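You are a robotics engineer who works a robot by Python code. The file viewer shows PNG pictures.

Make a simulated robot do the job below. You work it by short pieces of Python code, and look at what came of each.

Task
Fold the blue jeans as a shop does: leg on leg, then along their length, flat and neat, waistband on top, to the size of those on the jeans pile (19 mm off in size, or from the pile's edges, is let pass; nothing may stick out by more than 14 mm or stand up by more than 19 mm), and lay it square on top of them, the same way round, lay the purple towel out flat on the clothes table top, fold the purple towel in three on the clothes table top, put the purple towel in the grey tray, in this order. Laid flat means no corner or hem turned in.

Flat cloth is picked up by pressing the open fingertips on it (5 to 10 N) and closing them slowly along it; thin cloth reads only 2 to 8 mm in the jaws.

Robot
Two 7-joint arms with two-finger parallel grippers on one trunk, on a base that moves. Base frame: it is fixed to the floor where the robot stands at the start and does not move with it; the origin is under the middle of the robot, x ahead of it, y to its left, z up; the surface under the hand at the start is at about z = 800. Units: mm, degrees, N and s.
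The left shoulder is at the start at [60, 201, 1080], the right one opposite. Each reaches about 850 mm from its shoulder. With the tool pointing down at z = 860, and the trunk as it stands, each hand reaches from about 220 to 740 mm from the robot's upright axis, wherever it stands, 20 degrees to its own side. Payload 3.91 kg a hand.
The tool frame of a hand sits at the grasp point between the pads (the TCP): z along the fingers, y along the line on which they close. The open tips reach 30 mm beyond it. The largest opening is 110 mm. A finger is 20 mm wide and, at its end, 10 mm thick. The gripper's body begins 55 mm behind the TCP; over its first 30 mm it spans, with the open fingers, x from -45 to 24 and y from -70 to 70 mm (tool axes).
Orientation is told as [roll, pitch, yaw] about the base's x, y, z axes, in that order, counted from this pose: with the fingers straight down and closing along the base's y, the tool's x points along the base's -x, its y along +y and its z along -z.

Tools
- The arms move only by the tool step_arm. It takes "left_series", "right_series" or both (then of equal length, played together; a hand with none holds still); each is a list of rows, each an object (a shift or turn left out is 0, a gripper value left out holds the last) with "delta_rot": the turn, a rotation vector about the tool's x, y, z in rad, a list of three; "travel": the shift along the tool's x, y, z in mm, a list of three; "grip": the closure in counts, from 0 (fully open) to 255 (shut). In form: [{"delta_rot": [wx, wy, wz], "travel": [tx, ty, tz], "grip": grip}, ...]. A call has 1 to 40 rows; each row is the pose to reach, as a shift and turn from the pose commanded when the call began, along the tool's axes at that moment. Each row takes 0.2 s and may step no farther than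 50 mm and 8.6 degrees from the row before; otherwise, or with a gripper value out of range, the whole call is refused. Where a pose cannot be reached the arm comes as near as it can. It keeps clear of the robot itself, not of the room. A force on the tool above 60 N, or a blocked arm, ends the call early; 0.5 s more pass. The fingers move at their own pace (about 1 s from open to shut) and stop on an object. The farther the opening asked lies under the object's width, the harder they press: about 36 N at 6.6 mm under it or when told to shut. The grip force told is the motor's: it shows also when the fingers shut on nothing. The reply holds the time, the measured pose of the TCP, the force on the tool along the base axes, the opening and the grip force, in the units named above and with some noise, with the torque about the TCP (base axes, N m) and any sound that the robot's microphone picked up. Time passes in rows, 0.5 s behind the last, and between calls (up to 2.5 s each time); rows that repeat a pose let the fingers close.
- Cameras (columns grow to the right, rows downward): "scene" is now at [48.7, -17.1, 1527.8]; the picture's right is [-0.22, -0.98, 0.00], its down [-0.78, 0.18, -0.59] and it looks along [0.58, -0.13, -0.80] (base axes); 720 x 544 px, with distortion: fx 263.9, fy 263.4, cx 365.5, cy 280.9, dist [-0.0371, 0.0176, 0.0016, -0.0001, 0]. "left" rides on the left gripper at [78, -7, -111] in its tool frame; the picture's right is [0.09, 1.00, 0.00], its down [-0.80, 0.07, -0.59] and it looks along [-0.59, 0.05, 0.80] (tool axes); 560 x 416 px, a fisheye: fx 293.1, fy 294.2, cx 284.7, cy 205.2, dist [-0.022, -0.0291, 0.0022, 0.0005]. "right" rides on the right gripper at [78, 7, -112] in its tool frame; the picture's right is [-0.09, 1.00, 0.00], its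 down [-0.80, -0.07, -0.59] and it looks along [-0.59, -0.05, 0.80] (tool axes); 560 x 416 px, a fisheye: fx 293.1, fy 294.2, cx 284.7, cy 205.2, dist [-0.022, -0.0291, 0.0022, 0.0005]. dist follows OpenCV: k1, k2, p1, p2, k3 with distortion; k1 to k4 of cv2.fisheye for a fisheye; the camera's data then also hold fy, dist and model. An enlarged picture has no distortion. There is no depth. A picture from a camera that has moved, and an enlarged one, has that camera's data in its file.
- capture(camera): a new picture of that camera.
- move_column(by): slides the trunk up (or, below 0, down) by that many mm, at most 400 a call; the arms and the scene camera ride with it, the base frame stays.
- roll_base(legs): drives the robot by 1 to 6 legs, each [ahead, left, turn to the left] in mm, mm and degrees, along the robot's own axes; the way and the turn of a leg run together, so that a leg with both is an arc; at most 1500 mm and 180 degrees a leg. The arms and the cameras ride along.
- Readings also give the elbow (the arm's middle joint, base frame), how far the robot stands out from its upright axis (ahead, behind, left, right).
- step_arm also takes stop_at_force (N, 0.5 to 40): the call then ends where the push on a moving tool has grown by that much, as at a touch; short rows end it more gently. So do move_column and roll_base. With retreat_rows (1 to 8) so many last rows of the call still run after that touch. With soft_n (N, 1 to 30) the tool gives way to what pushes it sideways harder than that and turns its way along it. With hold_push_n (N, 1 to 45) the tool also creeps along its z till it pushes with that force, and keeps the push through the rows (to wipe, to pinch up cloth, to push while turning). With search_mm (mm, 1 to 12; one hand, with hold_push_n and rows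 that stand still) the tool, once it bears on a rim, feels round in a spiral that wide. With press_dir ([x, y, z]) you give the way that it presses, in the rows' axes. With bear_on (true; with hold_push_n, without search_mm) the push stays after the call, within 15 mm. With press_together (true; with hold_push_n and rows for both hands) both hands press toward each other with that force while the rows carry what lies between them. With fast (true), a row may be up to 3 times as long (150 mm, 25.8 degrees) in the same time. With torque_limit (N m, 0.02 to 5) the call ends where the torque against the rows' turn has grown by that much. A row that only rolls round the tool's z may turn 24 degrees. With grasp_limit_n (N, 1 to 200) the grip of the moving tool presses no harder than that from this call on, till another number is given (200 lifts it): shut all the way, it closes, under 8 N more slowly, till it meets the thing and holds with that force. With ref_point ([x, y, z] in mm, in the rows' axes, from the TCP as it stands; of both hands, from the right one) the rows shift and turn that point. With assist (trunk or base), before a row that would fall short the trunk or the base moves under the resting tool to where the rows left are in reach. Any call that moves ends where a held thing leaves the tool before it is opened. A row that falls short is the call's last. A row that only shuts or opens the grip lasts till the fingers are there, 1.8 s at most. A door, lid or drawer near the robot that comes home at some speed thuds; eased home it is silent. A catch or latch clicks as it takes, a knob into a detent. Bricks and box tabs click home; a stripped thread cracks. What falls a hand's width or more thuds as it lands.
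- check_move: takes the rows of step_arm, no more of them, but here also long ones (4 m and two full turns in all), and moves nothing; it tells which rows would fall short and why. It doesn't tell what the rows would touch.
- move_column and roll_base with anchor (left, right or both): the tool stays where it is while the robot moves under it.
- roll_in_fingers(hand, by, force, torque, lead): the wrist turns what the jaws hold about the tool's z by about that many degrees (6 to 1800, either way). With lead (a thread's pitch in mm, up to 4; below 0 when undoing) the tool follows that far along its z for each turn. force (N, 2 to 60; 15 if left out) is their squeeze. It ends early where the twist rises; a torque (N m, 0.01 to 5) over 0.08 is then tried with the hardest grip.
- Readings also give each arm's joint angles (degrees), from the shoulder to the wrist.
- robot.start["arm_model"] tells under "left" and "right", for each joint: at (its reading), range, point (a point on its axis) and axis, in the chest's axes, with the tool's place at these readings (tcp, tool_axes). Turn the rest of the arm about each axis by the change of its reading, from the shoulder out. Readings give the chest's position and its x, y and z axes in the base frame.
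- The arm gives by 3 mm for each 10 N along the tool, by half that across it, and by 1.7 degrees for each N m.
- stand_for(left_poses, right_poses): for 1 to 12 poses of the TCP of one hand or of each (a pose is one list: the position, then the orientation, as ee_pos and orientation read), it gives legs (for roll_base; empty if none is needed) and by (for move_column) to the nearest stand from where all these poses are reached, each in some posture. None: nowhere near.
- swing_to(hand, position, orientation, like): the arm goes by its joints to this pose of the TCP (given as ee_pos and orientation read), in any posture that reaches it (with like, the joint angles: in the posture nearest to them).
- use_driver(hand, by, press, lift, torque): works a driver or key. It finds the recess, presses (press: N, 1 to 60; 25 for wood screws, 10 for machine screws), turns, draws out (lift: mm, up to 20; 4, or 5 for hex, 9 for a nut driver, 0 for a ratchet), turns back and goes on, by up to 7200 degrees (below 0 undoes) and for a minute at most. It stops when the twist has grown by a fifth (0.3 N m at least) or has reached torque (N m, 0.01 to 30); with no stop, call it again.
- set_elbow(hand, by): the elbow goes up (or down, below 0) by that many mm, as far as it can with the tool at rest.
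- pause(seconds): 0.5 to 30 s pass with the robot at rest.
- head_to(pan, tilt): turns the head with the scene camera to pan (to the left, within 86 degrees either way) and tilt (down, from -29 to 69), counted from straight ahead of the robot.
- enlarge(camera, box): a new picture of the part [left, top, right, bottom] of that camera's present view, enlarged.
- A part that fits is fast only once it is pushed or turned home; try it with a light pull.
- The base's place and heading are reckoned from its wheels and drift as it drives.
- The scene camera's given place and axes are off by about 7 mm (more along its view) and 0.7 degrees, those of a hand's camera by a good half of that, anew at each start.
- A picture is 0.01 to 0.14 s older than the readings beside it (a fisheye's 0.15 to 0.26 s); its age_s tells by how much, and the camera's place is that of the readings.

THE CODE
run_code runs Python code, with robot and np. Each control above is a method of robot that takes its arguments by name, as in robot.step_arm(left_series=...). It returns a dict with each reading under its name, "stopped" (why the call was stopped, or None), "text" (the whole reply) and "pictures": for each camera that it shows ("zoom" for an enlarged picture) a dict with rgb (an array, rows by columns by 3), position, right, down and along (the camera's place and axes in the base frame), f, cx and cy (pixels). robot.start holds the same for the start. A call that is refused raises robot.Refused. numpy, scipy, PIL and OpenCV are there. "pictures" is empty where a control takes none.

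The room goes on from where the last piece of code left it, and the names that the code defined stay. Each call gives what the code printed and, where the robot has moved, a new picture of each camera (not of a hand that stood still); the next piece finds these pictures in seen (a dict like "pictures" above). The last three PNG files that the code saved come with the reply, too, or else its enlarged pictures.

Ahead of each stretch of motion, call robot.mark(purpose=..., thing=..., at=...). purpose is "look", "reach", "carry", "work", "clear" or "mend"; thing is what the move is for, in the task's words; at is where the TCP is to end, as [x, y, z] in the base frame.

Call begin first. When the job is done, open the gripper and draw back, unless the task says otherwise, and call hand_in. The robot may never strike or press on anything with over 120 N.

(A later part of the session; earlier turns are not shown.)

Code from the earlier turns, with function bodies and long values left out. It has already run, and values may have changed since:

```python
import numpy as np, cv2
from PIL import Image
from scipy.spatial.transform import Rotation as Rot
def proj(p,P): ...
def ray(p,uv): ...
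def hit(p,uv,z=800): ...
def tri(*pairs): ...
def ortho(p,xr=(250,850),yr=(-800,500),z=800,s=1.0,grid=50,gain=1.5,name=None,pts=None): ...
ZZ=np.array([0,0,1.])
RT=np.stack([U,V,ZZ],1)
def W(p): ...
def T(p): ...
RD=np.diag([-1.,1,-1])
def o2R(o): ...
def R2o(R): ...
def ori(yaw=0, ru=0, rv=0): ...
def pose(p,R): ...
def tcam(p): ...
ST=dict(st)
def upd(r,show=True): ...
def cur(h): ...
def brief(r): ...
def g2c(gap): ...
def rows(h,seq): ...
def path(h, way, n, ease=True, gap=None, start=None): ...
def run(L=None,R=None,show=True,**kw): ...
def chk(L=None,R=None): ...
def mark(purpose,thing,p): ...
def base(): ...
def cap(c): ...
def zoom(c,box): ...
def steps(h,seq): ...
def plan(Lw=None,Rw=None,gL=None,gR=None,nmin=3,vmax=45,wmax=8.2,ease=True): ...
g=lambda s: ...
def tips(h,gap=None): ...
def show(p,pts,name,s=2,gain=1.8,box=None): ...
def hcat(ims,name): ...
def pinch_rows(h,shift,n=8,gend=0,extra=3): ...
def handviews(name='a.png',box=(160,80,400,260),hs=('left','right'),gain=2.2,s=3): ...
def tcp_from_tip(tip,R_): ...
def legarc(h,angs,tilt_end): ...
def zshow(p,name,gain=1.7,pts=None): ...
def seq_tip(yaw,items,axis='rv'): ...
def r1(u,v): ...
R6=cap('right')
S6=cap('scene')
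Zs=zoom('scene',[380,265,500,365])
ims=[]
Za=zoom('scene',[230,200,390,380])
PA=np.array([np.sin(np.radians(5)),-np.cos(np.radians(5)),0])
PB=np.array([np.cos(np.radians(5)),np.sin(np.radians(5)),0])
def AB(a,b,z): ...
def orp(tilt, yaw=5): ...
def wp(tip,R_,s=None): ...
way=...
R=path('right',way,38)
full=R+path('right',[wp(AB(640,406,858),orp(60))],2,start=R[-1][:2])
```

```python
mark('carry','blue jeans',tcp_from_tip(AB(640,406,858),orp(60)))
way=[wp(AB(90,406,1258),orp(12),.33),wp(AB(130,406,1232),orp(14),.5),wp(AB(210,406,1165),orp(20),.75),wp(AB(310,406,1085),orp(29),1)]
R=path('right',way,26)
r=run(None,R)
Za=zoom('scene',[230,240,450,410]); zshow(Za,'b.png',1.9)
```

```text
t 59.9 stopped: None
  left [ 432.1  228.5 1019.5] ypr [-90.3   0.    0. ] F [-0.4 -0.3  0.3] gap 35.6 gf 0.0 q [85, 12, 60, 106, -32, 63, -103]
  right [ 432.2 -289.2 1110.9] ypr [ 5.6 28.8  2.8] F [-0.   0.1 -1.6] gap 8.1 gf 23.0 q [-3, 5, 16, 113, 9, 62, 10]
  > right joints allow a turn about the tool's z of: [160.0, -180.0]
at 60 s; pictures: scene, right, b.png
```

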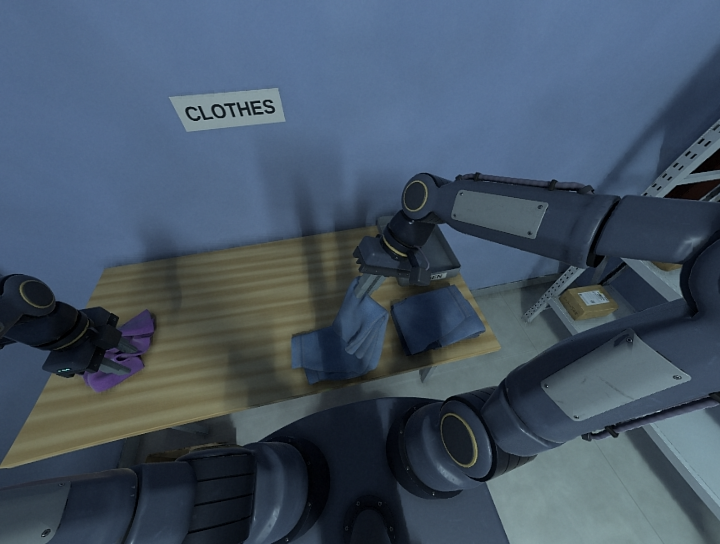

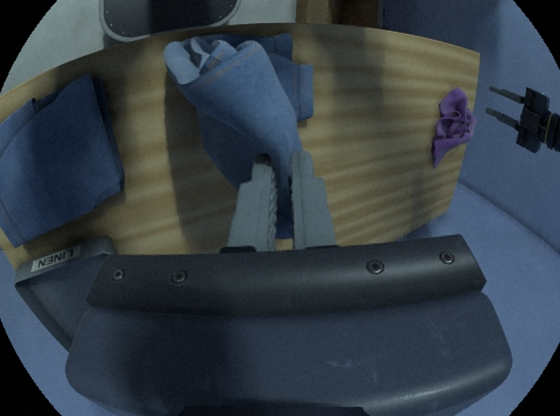

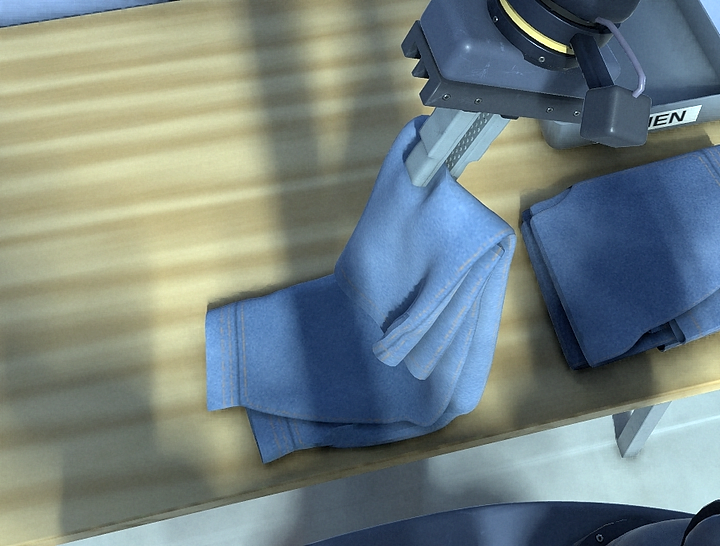

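```python
Za=zoom('scene',[280,300,400,395]); zshow(Za,'b.png',2.2)
ortho(Za,xr=(320,560),yr=(-340,-40),z=806,s=3,name='a.png',grid=20,gain=2)
Zb=zoom('right',[150,10,350,170]); zshow(Zb,'c.png',2)
```

```text
at 62 s; pictures: b.png, a.png, c.png
```

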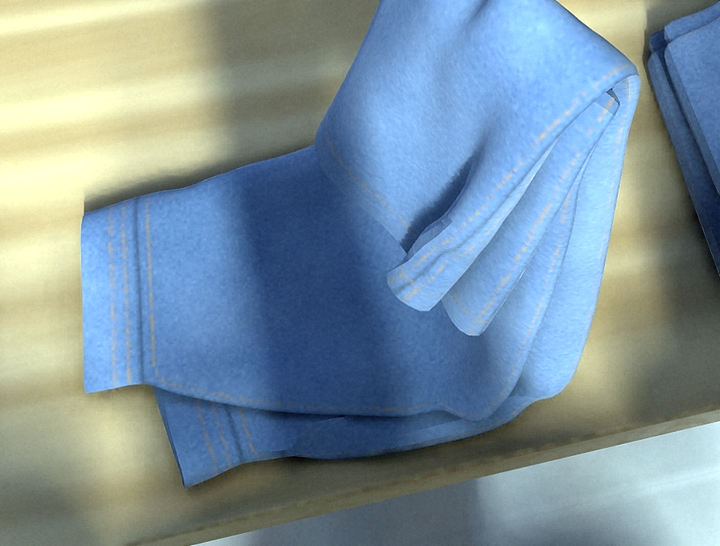

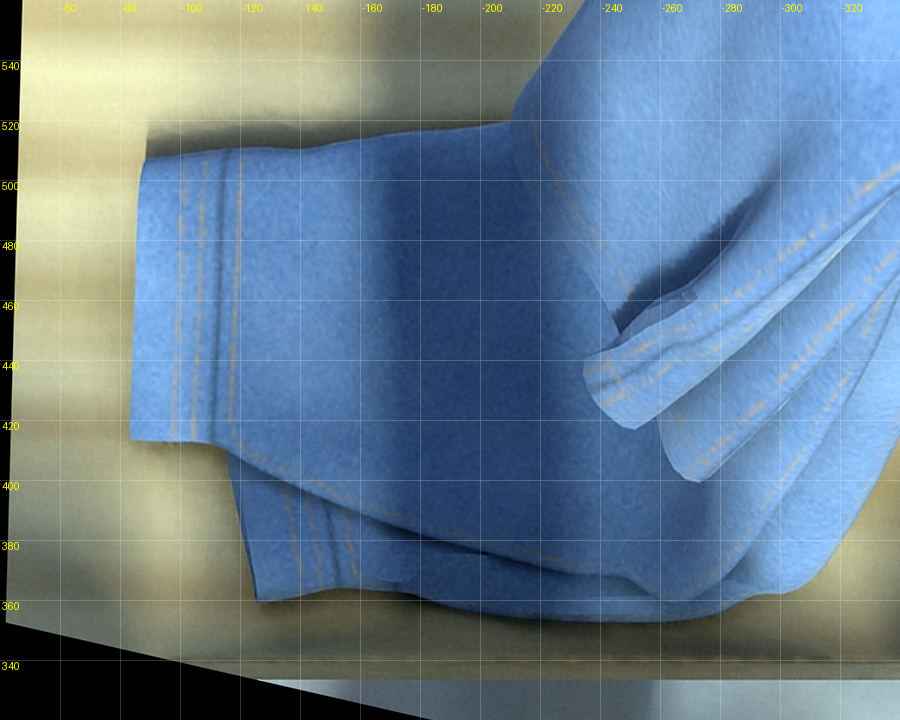

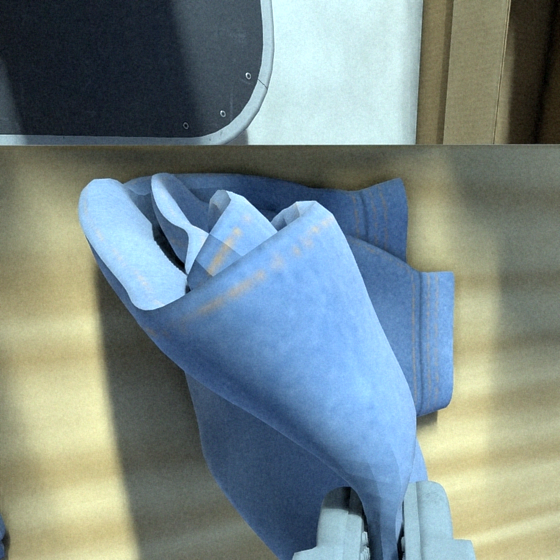

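```python
way=[wp(AB(440,406,990),orp(41),.4),wp(AB(550,406,920),orp(52),.72),wp(AB(636,406,868),orp(60),1)]
R=path('right',way,22); print(steps('right',R))
r=run(None,R)
Za=zoom('scene',[290,265,510,400]); zshow(Za,'b.png',1.9)
ortho(Za,xr=(320,600),yr=(-690,-100),z=830,s=2.2,name='a.png',grid=20,gain=2)
```

```text
[np.float64(33.349450069106645), np.float64(2.641441542795278)]
t 66.3 stopped: None
  left [ 432.1  227.6 1019.8] ypr [-90.3   0.    0. ] F [-0.2 -0.4  0.3] gap 35.6 gf 0.0 q [85, 12, 60, 106, -32, 63, -103]
  right [ 462.7 -623.7  882.3] ypr [10.3 59.7  9.1] F [-0.   1.8  0.1] gap 7.8 gf 22.4 q [49, 49, -2, 75, 22, 91, -62]
  > right joints allow a turn about the tool's z of: [260.0, -170.0]
at 67 s; pictures: scene, right, b.png, a.png
```

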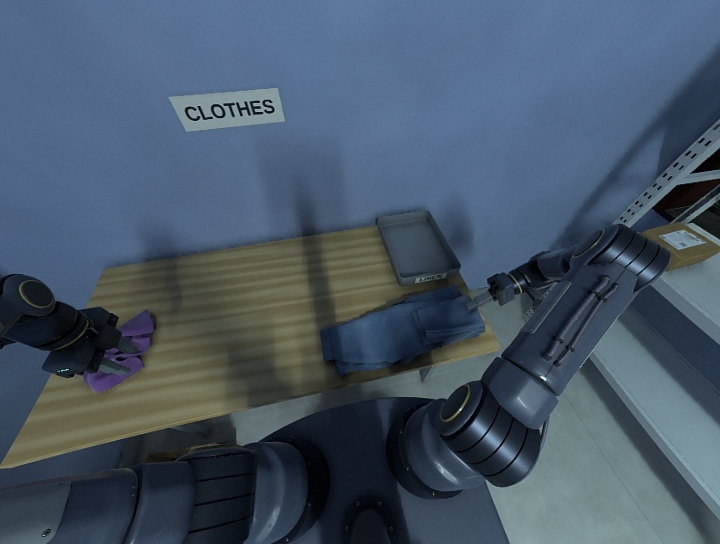

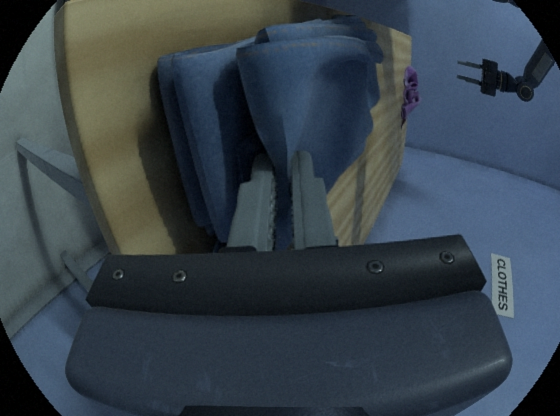

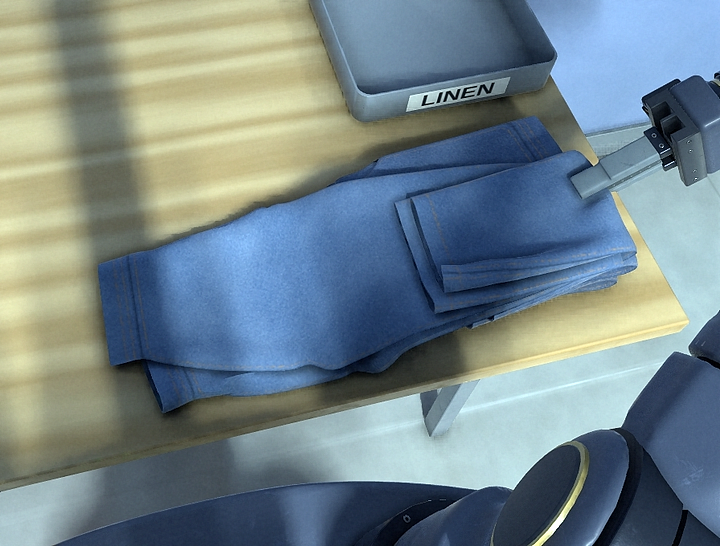

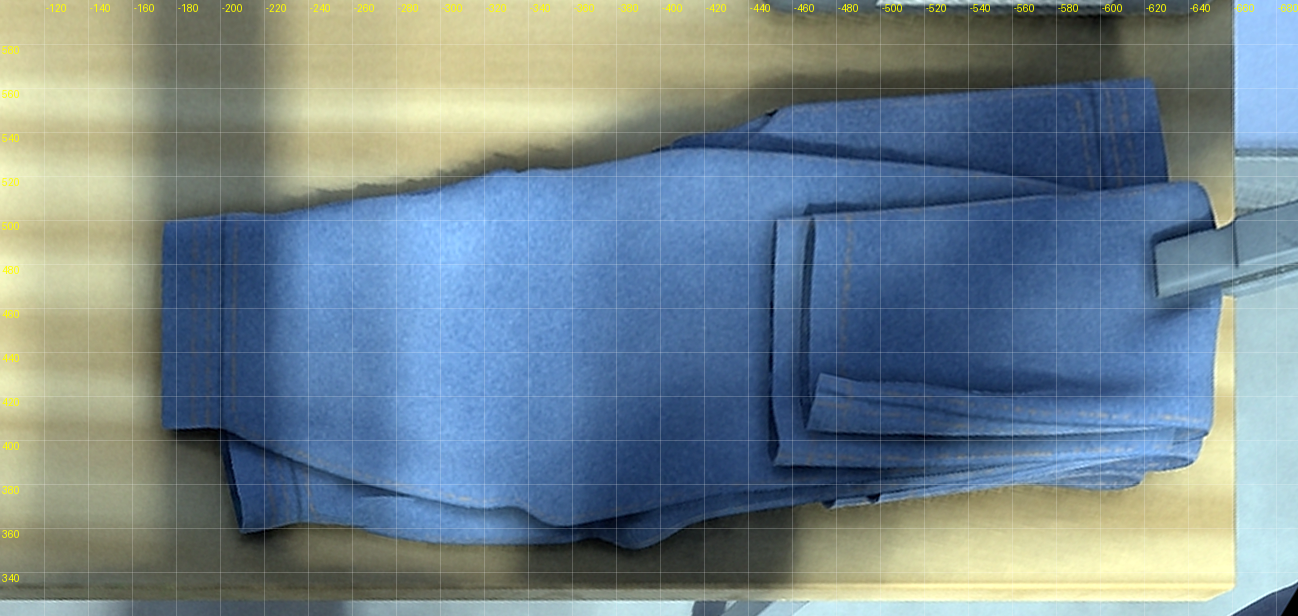

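```python
mark('mend','blue jeans',[447,-215,885])
way=[wp([456,-562,955],orp(45),.16),wp([451,-480,1020],orp(28,3),.34),wp([448,-300,1015],orp(12,0),.62),wp([447,-125,985],orp(6,0),.9),wp([447,-108,958],orp(6,0),1)]
R=path('right',way,32); print(steps('right',R)); chk(None,R)
r=run(None,R)
Za=zoom('scene',[240,250,460,400]); zshow(Za,'b.png',1.9)
```

```text
[np.float64(37.39082576189212), np.float64(4.415245230413304)]
every row is in reach
t 73.2 stopped: None
  left [ 432.1  229.  1019.3] ypr [-90.3  -0.1   0. ] F [-0.4 -0.1  0.3] gap 35.6 gf 0.1 q [85, 12, 60, 106, -32, 63, -103]
  right [ 448.  -110.3  988.9] ypr [-0.1  6.3 -0.1] F [-0.1 -0.1 -0.8] gap 7.3 gf 21.0 q [-35, 42, 14, 99, -24, 52, 64]
  > right joints allow a turn about the tool's z of: [170.0, -270.0]
at 73 s; pictures: scene, right, b.png
```

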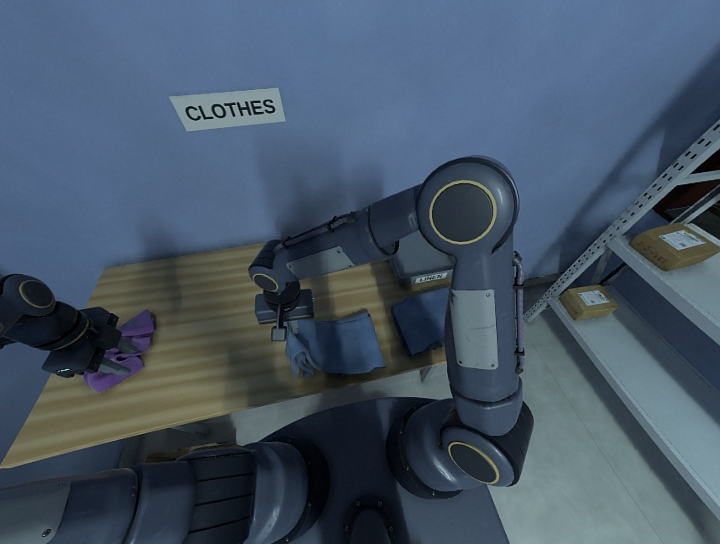

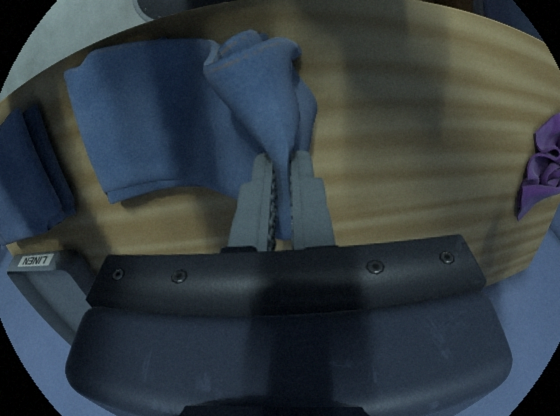

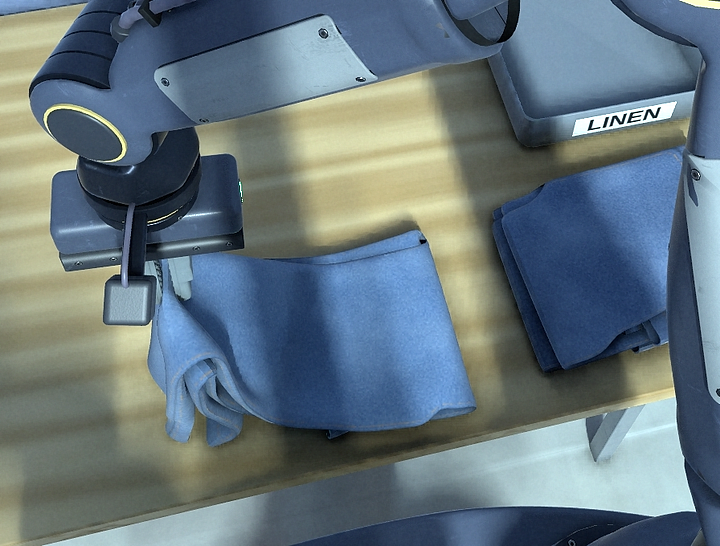

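```python
Za=zoom('scene',[265,315,345,390]); zshow(Za,'b.png',2.1)
Zb=zoom('right',[170,10,350,170]); zshow(Zb,'c.png',2)
print(hit(Za,[(250,470),(380,470)],802).round(0))
```

```text
[[ 386.  -75.  802.]
 [ 375. -122.  802.]]
at 73 s; pictures: b.png, c.png
```

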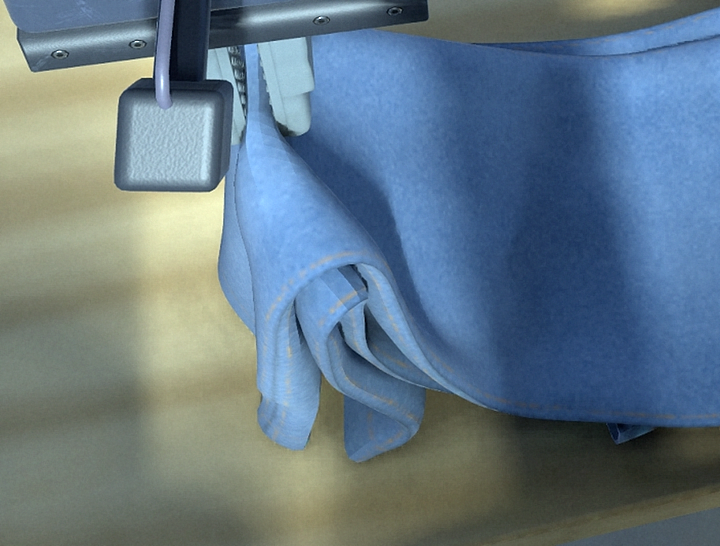

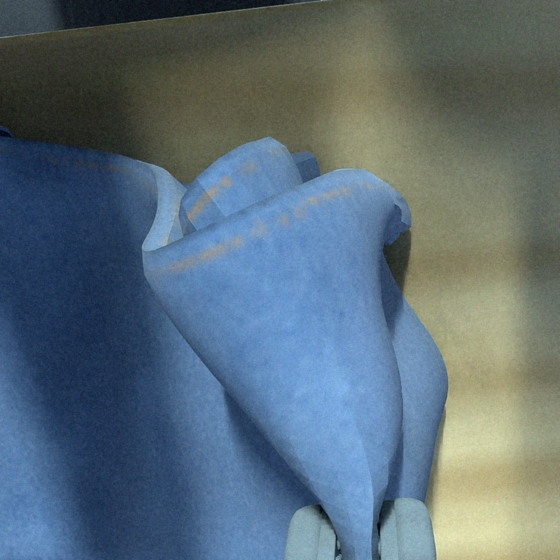

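```python
way=[wp([447,-145,928],orp(10,0),.35),wp([447,-190,880],orp(14,0),.7),wp([447,-222,835],orp(14,0),1)]
R=path('right',way,14)
r=run(None,R)
Za=zoom('scene',[265,300,395,395]); zshow(Za,'b.png',2.1)
```

```text
t 76.5 stopped: None
  left [ 432.1  228.9 1019.3] ypr [-90.3   0.    0. ] F [-0.2 -0.   0.3] gap 35.6 gf 0.1 q [85, 12, 60, 106, -32, 63, -103]
  right [ 447.  -229.8  864.4] ypr [-0.  13.6 -0.1] F [0.1 0.7 0.9] gap 7.3 gf 21.2 q [-17, 45, 6, 120, -32, 20, 52]
  > right joints allow a turn about the tool's z of: [210.0, -260.0]
at 77 s; pictures: scene, right, b.png
```

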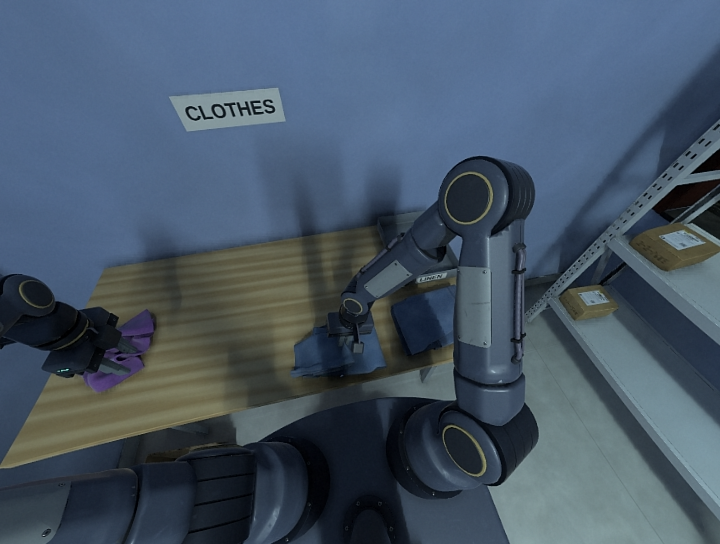

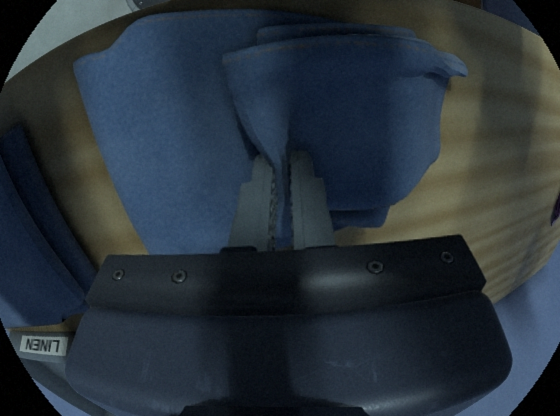

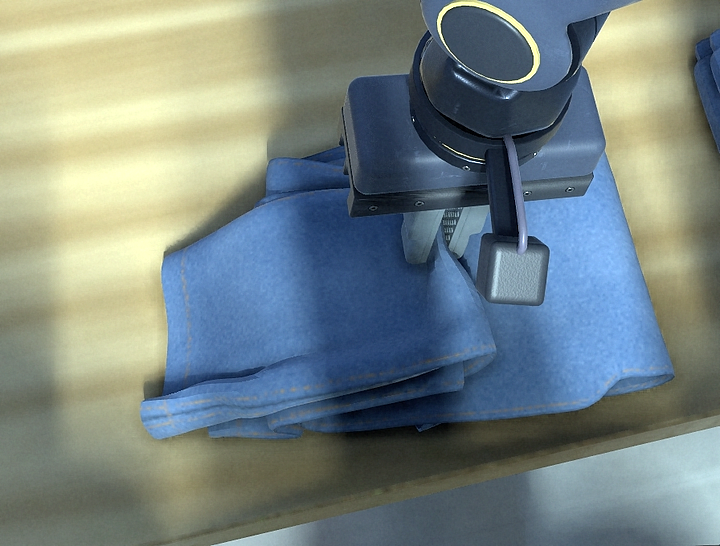

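```python
way=[wp([447,-240,855],orp(20,0),.5),wp([447,-256,850],orp(22,0),1)]
R=path('right',way,7)
r=run(None,R)
Za=zoom('scene',[275,305,395,395]); zshow(Za,'b.png',2.1)
Zb=zoom('right',[220,0,480,220]); zshow(Zb,'c.png',2.2)
```

```text
t 78.4 stopped: None
  left [ 432.   228.9 1019.3] ypr [-90.3   0.    0. ] F [-0.4 -0.1  0.4] gap 35.6 gf 0.1 q [85, 12, 60, 106, -32, 63, -103]
  right [ 446.4 -267.4  877.3] ypr [ 0.  22.2 -0.1] F [-0.1  0.5 -0.4] gap 7.3 gf 20.0 q [3, 40, 17, 125, -29, 18, 38]
  > right joints allow a turn about the tool's z of: [220.0, -250.0]
at 78 s; pictures: scene, right, b.png, c.png
```

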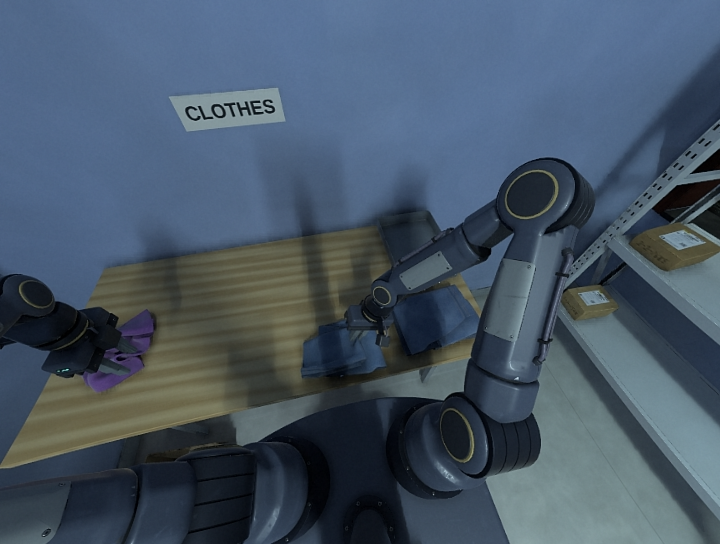

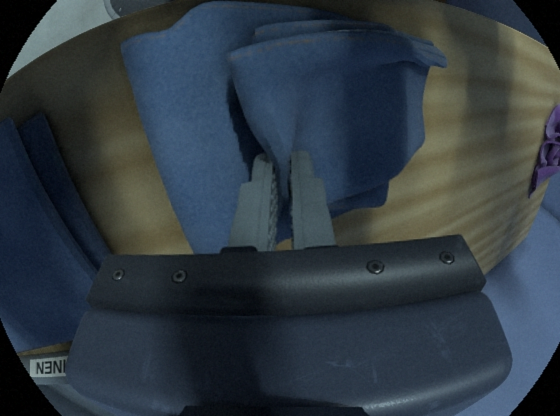

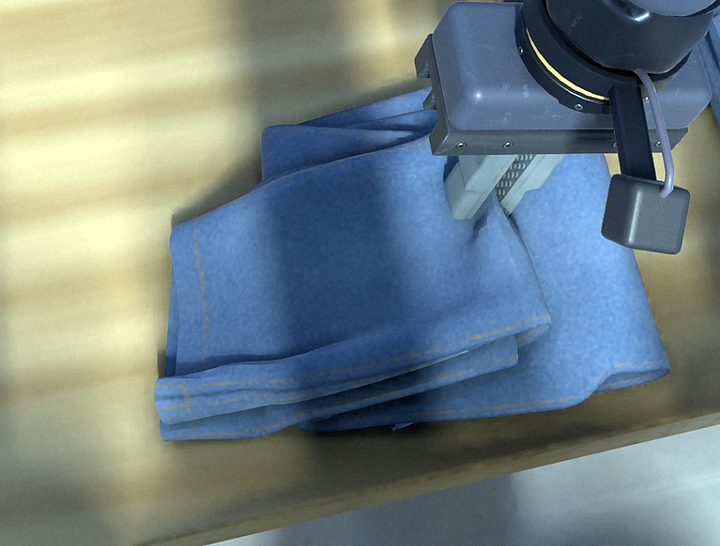

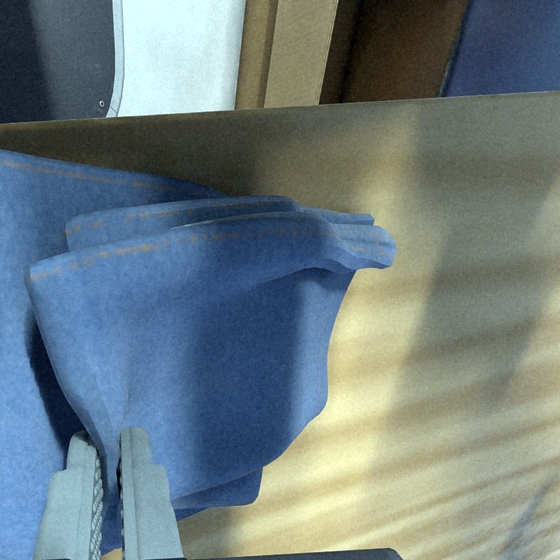

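```python
print(hit(Za,[(172,232),(166,330),(160,436)],805).round(0), hit(Zb,[(328,400),(335,320),(374,220)],806).round(0), hit(Zb,[(260,500)],808).round(0),hit(Za,[(264,128)],808).round(0))
mark('mend','blue jeans, hems',[432,-130,836])
R0_=orp(22,0)
R=[(tcp_from_tip([447,-255,846],R0_),R0_,38),(tcp_from_tip([447,-255,845],R0_),R0_,38),(tcp_from_tip([447,-255,848],R0_),R0_,38)]
R+=path('right',[wp([446,-260,885],orp(18,0),.3),wp([438,-190,895],orp(6,0),.7),wp([432,-132,845],orp(0,0),1)],13,gap=38,start=R[-1][:2])
r=run(None,R)
R7=cap('right')
ortho(R7,xr=(340,540),yr=(-260,-40),z=806,s=4,name='a.png',grid=20,gain=2,pts=tips('right'))
Zb=zoom('right',[160,0,420,240]); zshow(Zb,'c.png',2.2)
```

```text
[[ 481. -121.  805.]
 [ 433. -114.  805.]
 [ 384. -107.  805.]] [[ 479.  -92.  806.]
 [ 430. -102.  806.]
 [ 385.  -91.  806.]] [[ 541. -136.  808.]] [[ 525. -171.  808.]]
t 82.1 stopped: None
  left [ 432.   229.1 1019.2] ypr [-90.3   0.    0. ] F [-0.1 -0.1  0.4] gap 35.6 gf 0.1 q [85, 12, 60, 106, -32, 63, -103]
  right [ 432.9 -131.8  875. ] ypr [-0.1  0.   0.1] F [-0.   0.1  0.3] gap 38.4 gf 0.1 q [-36, 55, 9, 105, -35, 40, 74]
  > right joints allow a turn about the tool's z of: [180.0, -270.0]
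at 82 s; pictures: scene, right, a.png, c.png
```

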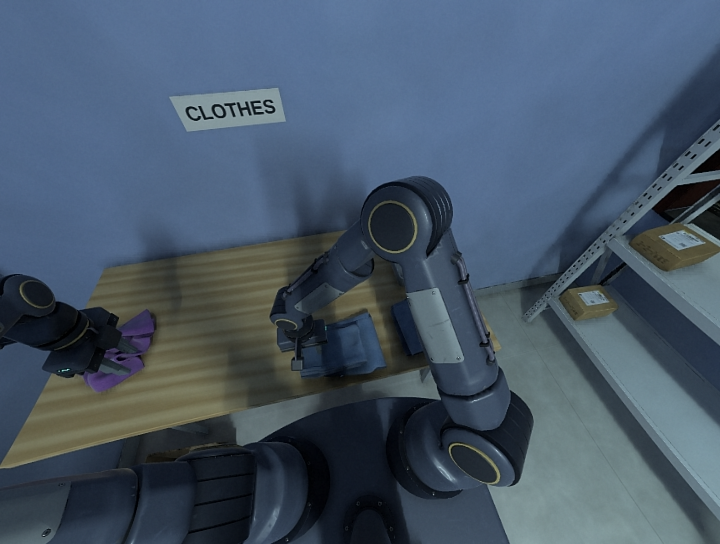

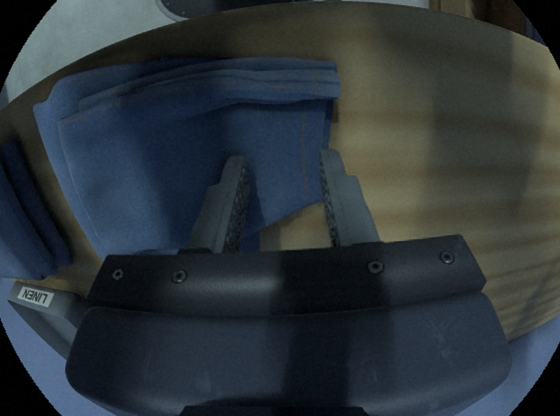

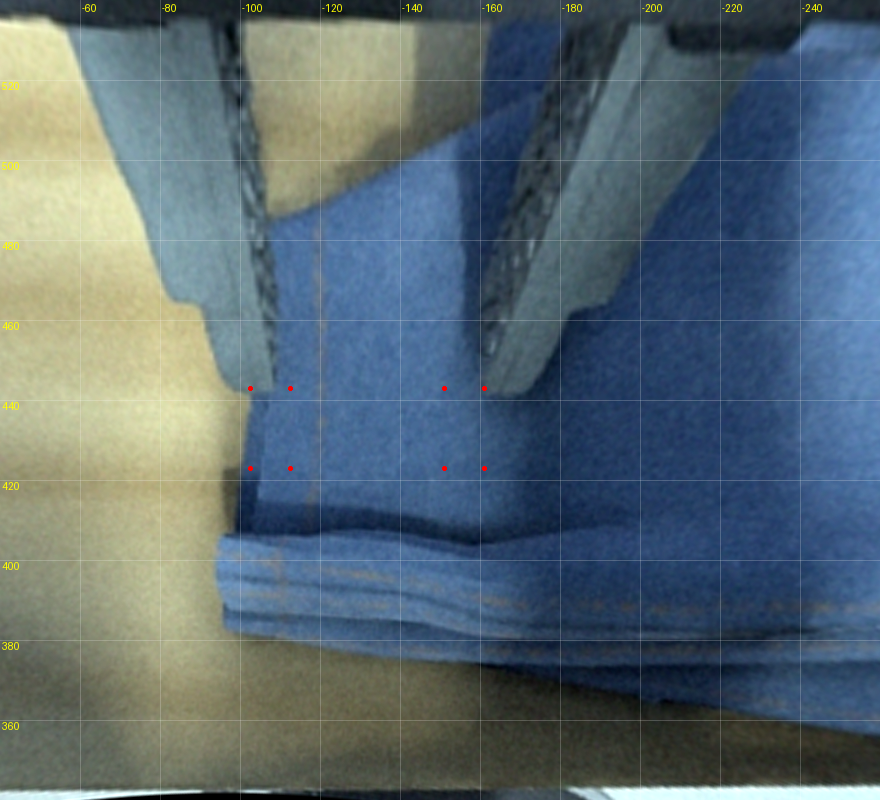

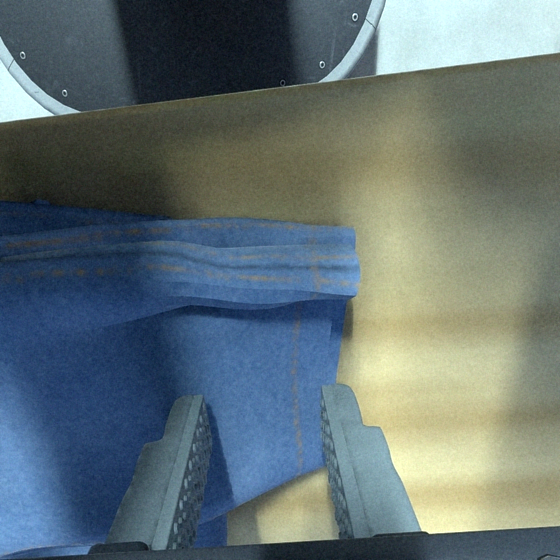

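```python
pR=np.array([446,-129.5,846.]); Rg=ori(-5)
_,R=plan(None,[(pR,Rg)],nmin=4); run(None,R,show=False)
r=run(None,[(pR,Rg,None)]*6,hold_push_n=9)
r=run(None,pinch_rows('right',[-1.3,-15,0],n=9),hold_push_n=9)
Zb=zoom('right',[160,0,420,240]); zshow(Zb,'c.png',2.2)
```

```text
t 84.8 stopped: None
  left [ 431.8  229.3 1019.2] ypr [-90.3  -0.1   0. ] F [0.  0.  0.4] gap 35.6 gf 0.1 q [85, 12, 60, 106, -32, 63, -103]
  right [ 446.2 -129.8  843.2] ypr [-5.  -0.2  0. ] F [0.2 1.8 6.9] gap 38.1 gf 0.1 q [-36, 60, 6, 102, -36, 37, 77]
  > right joints allow a turn about the tool's z of: [170.0, -270.0]
t 87.4 stopped: None
  left [ 431.7  229.4 1019.2] ypr [-90.3  -0.1   0. ] F [-0.1 -0.   0.4] gap 35.6 gf 0.1 q [85, 12, 60, 106, -32, 63, -103]
  right [ 444.8 -143.8  837.9] ypr [-5.   0.5 -0.4] F [0.2 3.8 9. ] gap 0.0 gf 2.6 q [-36, 59, 4, 105, -37, 34, 77]
  > right joints allow a turn about the tool's z of: [170.0, -270.0]
at 87 s; pictures: scene, right, c.png
```

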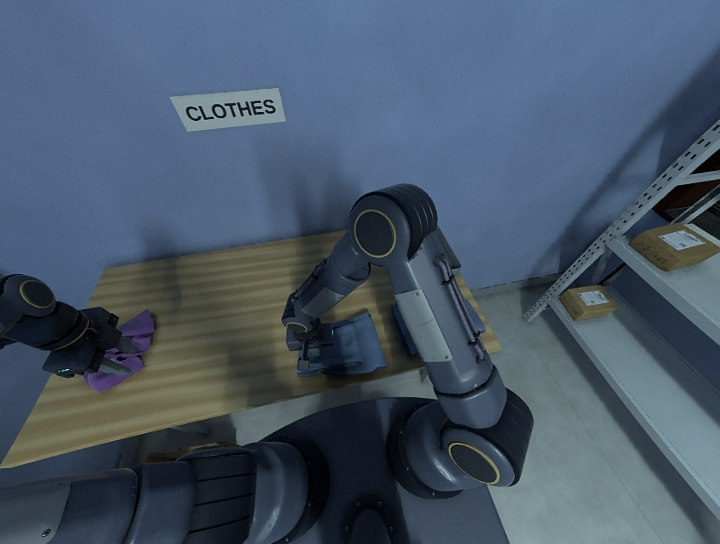

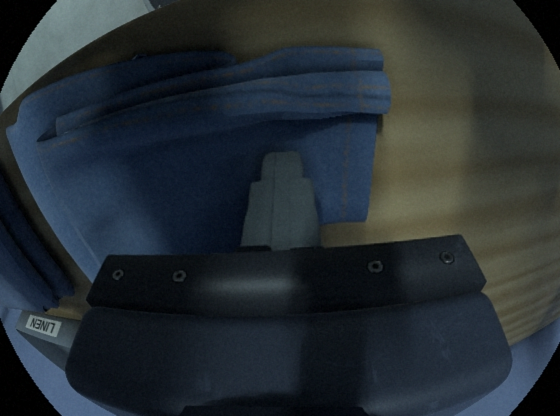

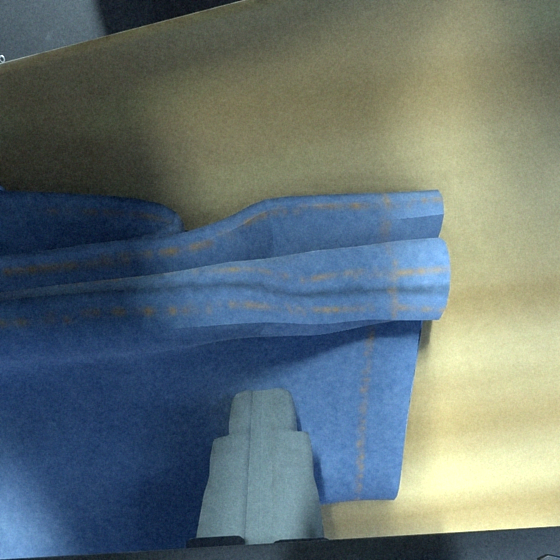

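```python
R7=cap('right')
ortho(R7,xr=(340,540),yr=(-260,-40),z=805,s=4,name='a.png',grid=20,gain=2,pts=tips('right'))
Za=zoom('scene',[285,320,365,390]); zshow(Za,'b.png',2.1)
```

```text
at 87 s; pictures: a.png, b.png
```

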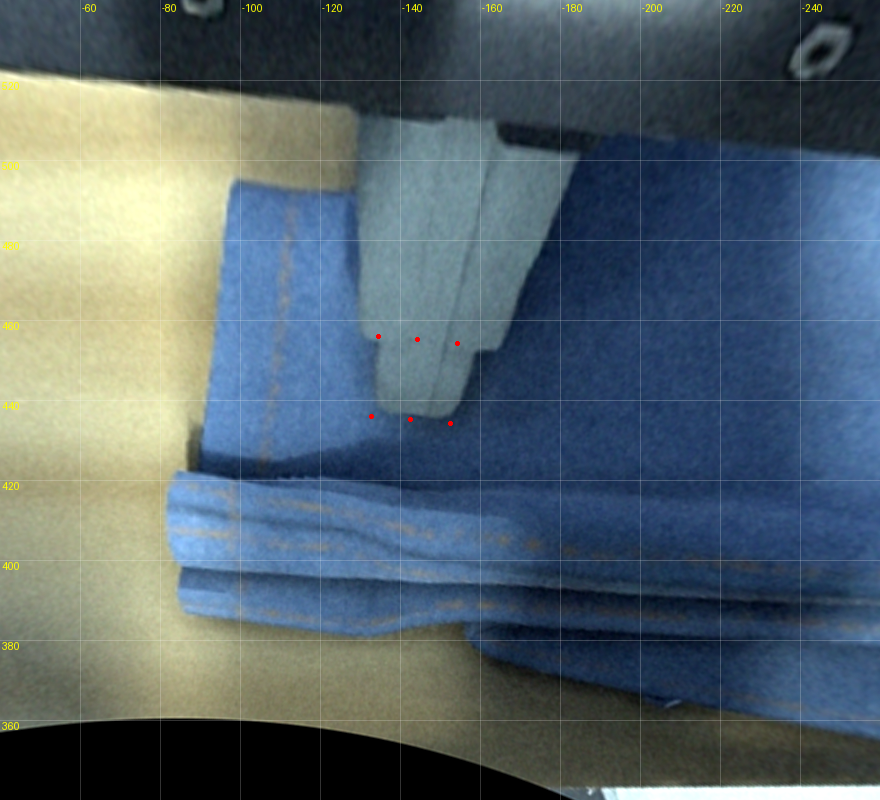

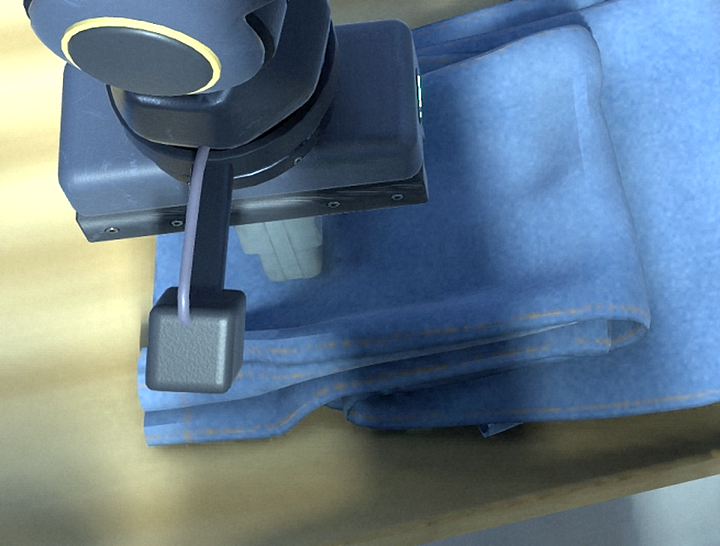

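```python
Rg=ori(-6)
R=[(np.array([445,-143,848.]),Rg,0),(np.array([445,-138,856.]),Rg,36),(np.array([445,-126,858.]),Rg,36),(np.array([445,-117,854.]),Rg,36),(np.array([445,-115,847.]),Rg,36),(np.array([445,-115,843.]),Rg,36)]
run(None,R,show=False)
r=run(None,[(cur('right')[0],Rg,None)]*6,hold_push_n=9)
Zb=zoom('right',[160,0,420,240]); I0=zshow(Zb,'c.png',2.2)
if cur('right')[0][2]<837:
    r=run(None,pinch_rows('right',[-1.4,-14,0],n=9),hold_push_n=9)
    Zb=zoom('right',[160,0,420,240]); hcat([I0,zshow(Zb,None,2.2)],'c.png')
```

```text
t 90.4 stopped: None
  left [ 431.9  229.2 1019.3] ypr [-90.3   0.    0. ] F [-0.1 -0.2  0.5] gap 35.6 gf 0.2 q [85, 12, 60, 106, -32, 63, -103]
  right [ 444.6 -116.8  836. ] ypr [-6.   0.   0.1] F [-0.1 -0.6  9.6] gap 35.8 gf 0.2 q [-38, 62, 5, 100, -34, 36, 78]
  > right joints allow a turn about the tool's z of: [170.0, -270.0]
t 92.9 stopped: None
  left [ 431.8  229.3 1019.2] ypr [-90.3  -0.1   0. ] F [-0.1 -0.2  0.4] gap 35.6 gf 0.1 q [85, 12, 60, 106, -32, 63, -103]
  right [ 443.7 -128.6  835.3] ypr [-5.9  0.7 -0.1] F [0.4 3.4 8.5] gap 2.8 gf 18.2 q [-37, 61, 4, 103, -35, 34, 78]
  > right joints allow a turn about the tool's z of: [170.0, -270.0]
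at 93 s; pictures: scene, right, c.png
```

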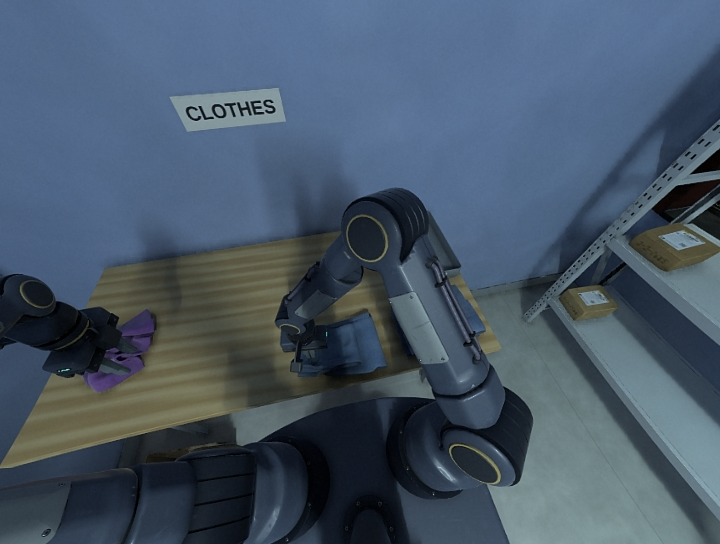

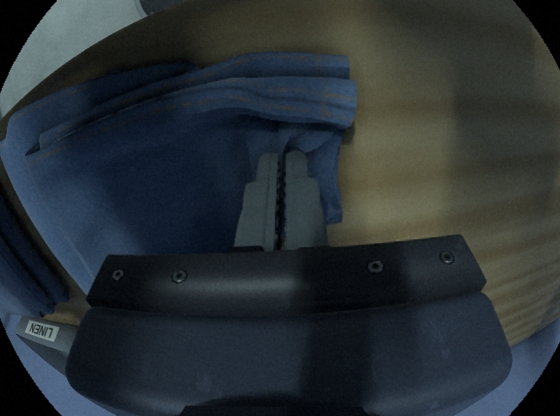

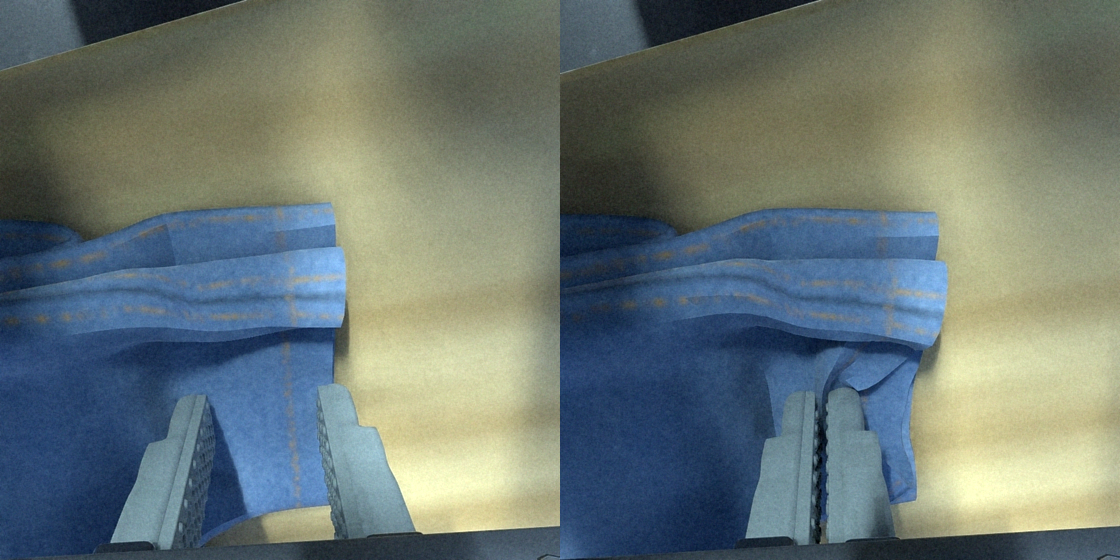

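```python
def edge_pose(anchor,yaw,gap,tilt,side):
    # anchor: inner bottom edge of the finger that bears on the cloth; side=+1 if the other finger is toward tool +y
    R_=RT@Rot.from_euler('xz',[-tilt*side,yaw],degrees=True).as_matrix()@RD
    Rt=RT.T@R_
    return np.asarray(anchor,float)+Rt[:,1]*side*gap/2-Rt[:,2]*30,R_
p,R_=cur('right')
A0=np.array([443.6,-130,805.6])
R=[edge_pose(A0+[0,0,1.2],-6,g,0,1)+(g,) for g in (10,18,26,34,42,46)]
R+=[edge_pose(A0+[0,0,8],-6,46,2,1)+(46,),edge_pose(A0+[-.3,-3,10],-6,46,5,1)+(46,),edge_pose(A0+[-.3,-3.5,6],-6,46,5.7,1)+(46,)]
run(None,R,show=False)
r=run(None,[cur('right')+(None,)]*6,hold_push_n=8); print(r['right_ft_torque'], tips('right').round(1))
Zb=zoom('right',[200,60,400,240]); zshow(Zb,'c.png',2.2)
```

```text
t 96.7 stopped: None
  left [ 431.8  229.1 1019.2] ypr [-90.3  -0.1   0. ] F [ 0.1 -0.3  0.4] gap 35.6 gf 0.0 q [85, 12, 60, 106, -32, 63, -103]
  right [ 445.4 -110.1  833.3] ypr [-6.  -6.   0.7] F [-2.2 -0.8  7.8] gap 46.2 gf 0.1 q [-41, 65, 4, 95, -33, 44, 78]
  > right joints allow a turn about the tool's z of: [160.0, -270.0]
[0.1, 0.04, 0.06] [[ 452.6 -137.1  805.9]
 [ 451.5 -147.   806.9]
 [ 432.7 -135.   805.9]
 [ 431.6 -144.9  806.9]
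 [ 457.4  -91.4  801. ]
 [ 458.4  -81.6  800. ]
 [ 437.5  -89.4  801.1]
 [ 438.5  -79.5  800. ]]
at 97 s; pictures: scene, right, c.png
```

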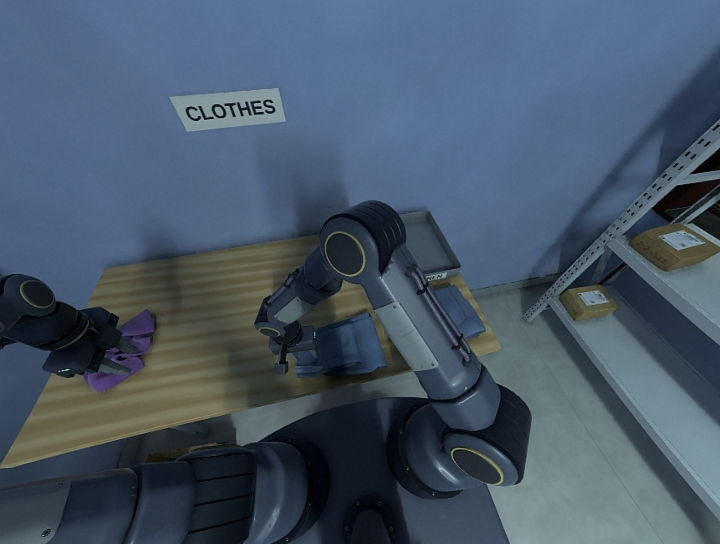

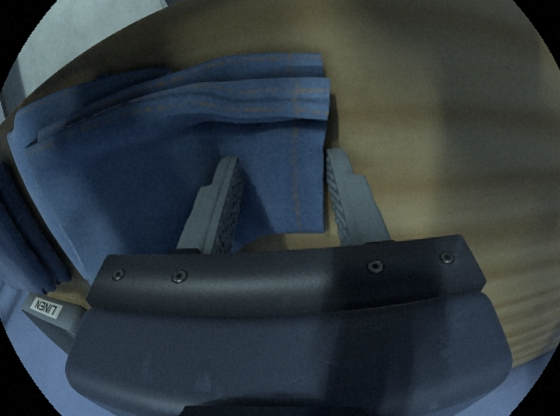

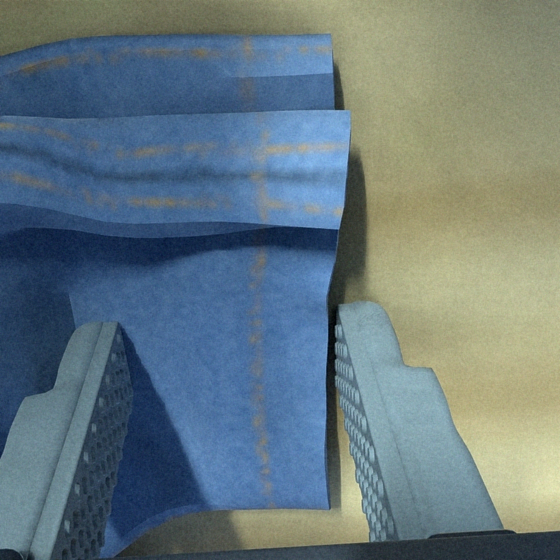

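```python
def edge_close(h,yaw,side,t0,t1,gaps):
    p,R_=cur(h); Rt=RT.T@R_; g0=ST[h+'_finger_gap']
    A=p-Rt[:,1]*side*g0/2+Rt[:,2]*30
    out=[]
    for g in gaps:
        ge=max(g,7); s=(g0-ge)/(g0-7)
        out.append(edge_pose(A,yaw,ge,t0+(t1-t0)*s**1.5,side)+(g,))
    return out
R=edge_close('right',-6,1,5.8,11,[42,38,34,30,26,22,18,14,10,5,0,0,0,0])
r=run(None,R,hold_push_n=8)
Zb=zoom('right',[200,60,400,240]); zshow(Zb,'c.png',2.2)
```

```text
t 100.0 stopped: None
  left [ 431.9  229.2 1019.2] ypr [-90.3  -0.1   0. ] F [-0.1 -0.1  0.4] gap 35.6 gf 0.0 q [85, 12, 60, 106, -32, 63, -103]
  right [ 444.2 -126.4  836.2] ypr [ -6.3 -11.2   1.2] F [0.3 0.2 7.7] gap 7.8 gf 36.3 q [-42, 65, 3, 94, -32, 49, 78]
  > right joints allow a turn about the tool's z of: [160.0, -270.0]
at 100 s; pictures: scene, right, c.png
```

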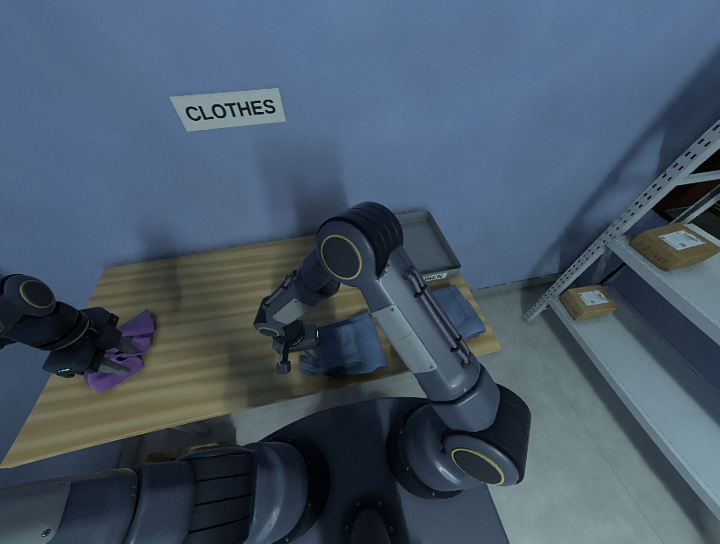

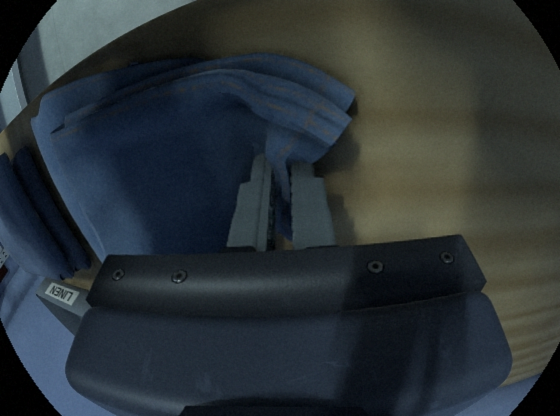

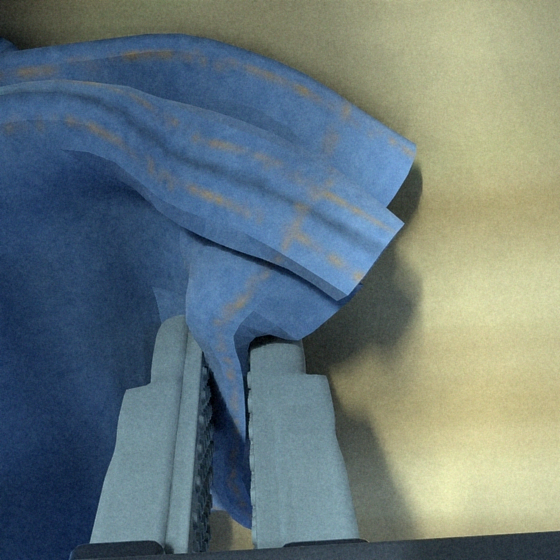

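```python
mark('mend','blue jeans, legs',[455,-500,1165])
way=[wp([445,-140,860],orp(-11,-5),.12),wp([446,-200,965],orp(-5,-2),.36),wp([449,-310,1085],orp(6,2),.66),wp([455,-490,1135],orp(20,5),1)]
R=path('right',way,26); print(steps('right',R)); chk(None,R)
r=run(None,R)
Za=zoom('scene',[280,230,480,400]); zshow(Za,'b.png',1.9)
```

```text
[np.float64(38.303196110650596), np.float64(2.540373958311577)]
every row is in reach
t 105.7 stopped: None
  left [ 432.   228.5 1019.5] ypr [-90.3   0.    0. ] F [-0.  -0.3  0.4] gap 35.6 gf 0.1 q [85, 12, 60, 106, -32, 63, -103]
  right [ 456.3 -502.8 1159.7] ypr [ 5.5 20.   1.7] F [-0.2  0.1 -0.8] gap 6.7 gf 35.7 q [2, 1, -8, 94, 0, 87, -16]
  > right joints allow a turn about the tool's z of: [180.0, -150.0]
at 106 s; pictures: scene, right, b.png
```

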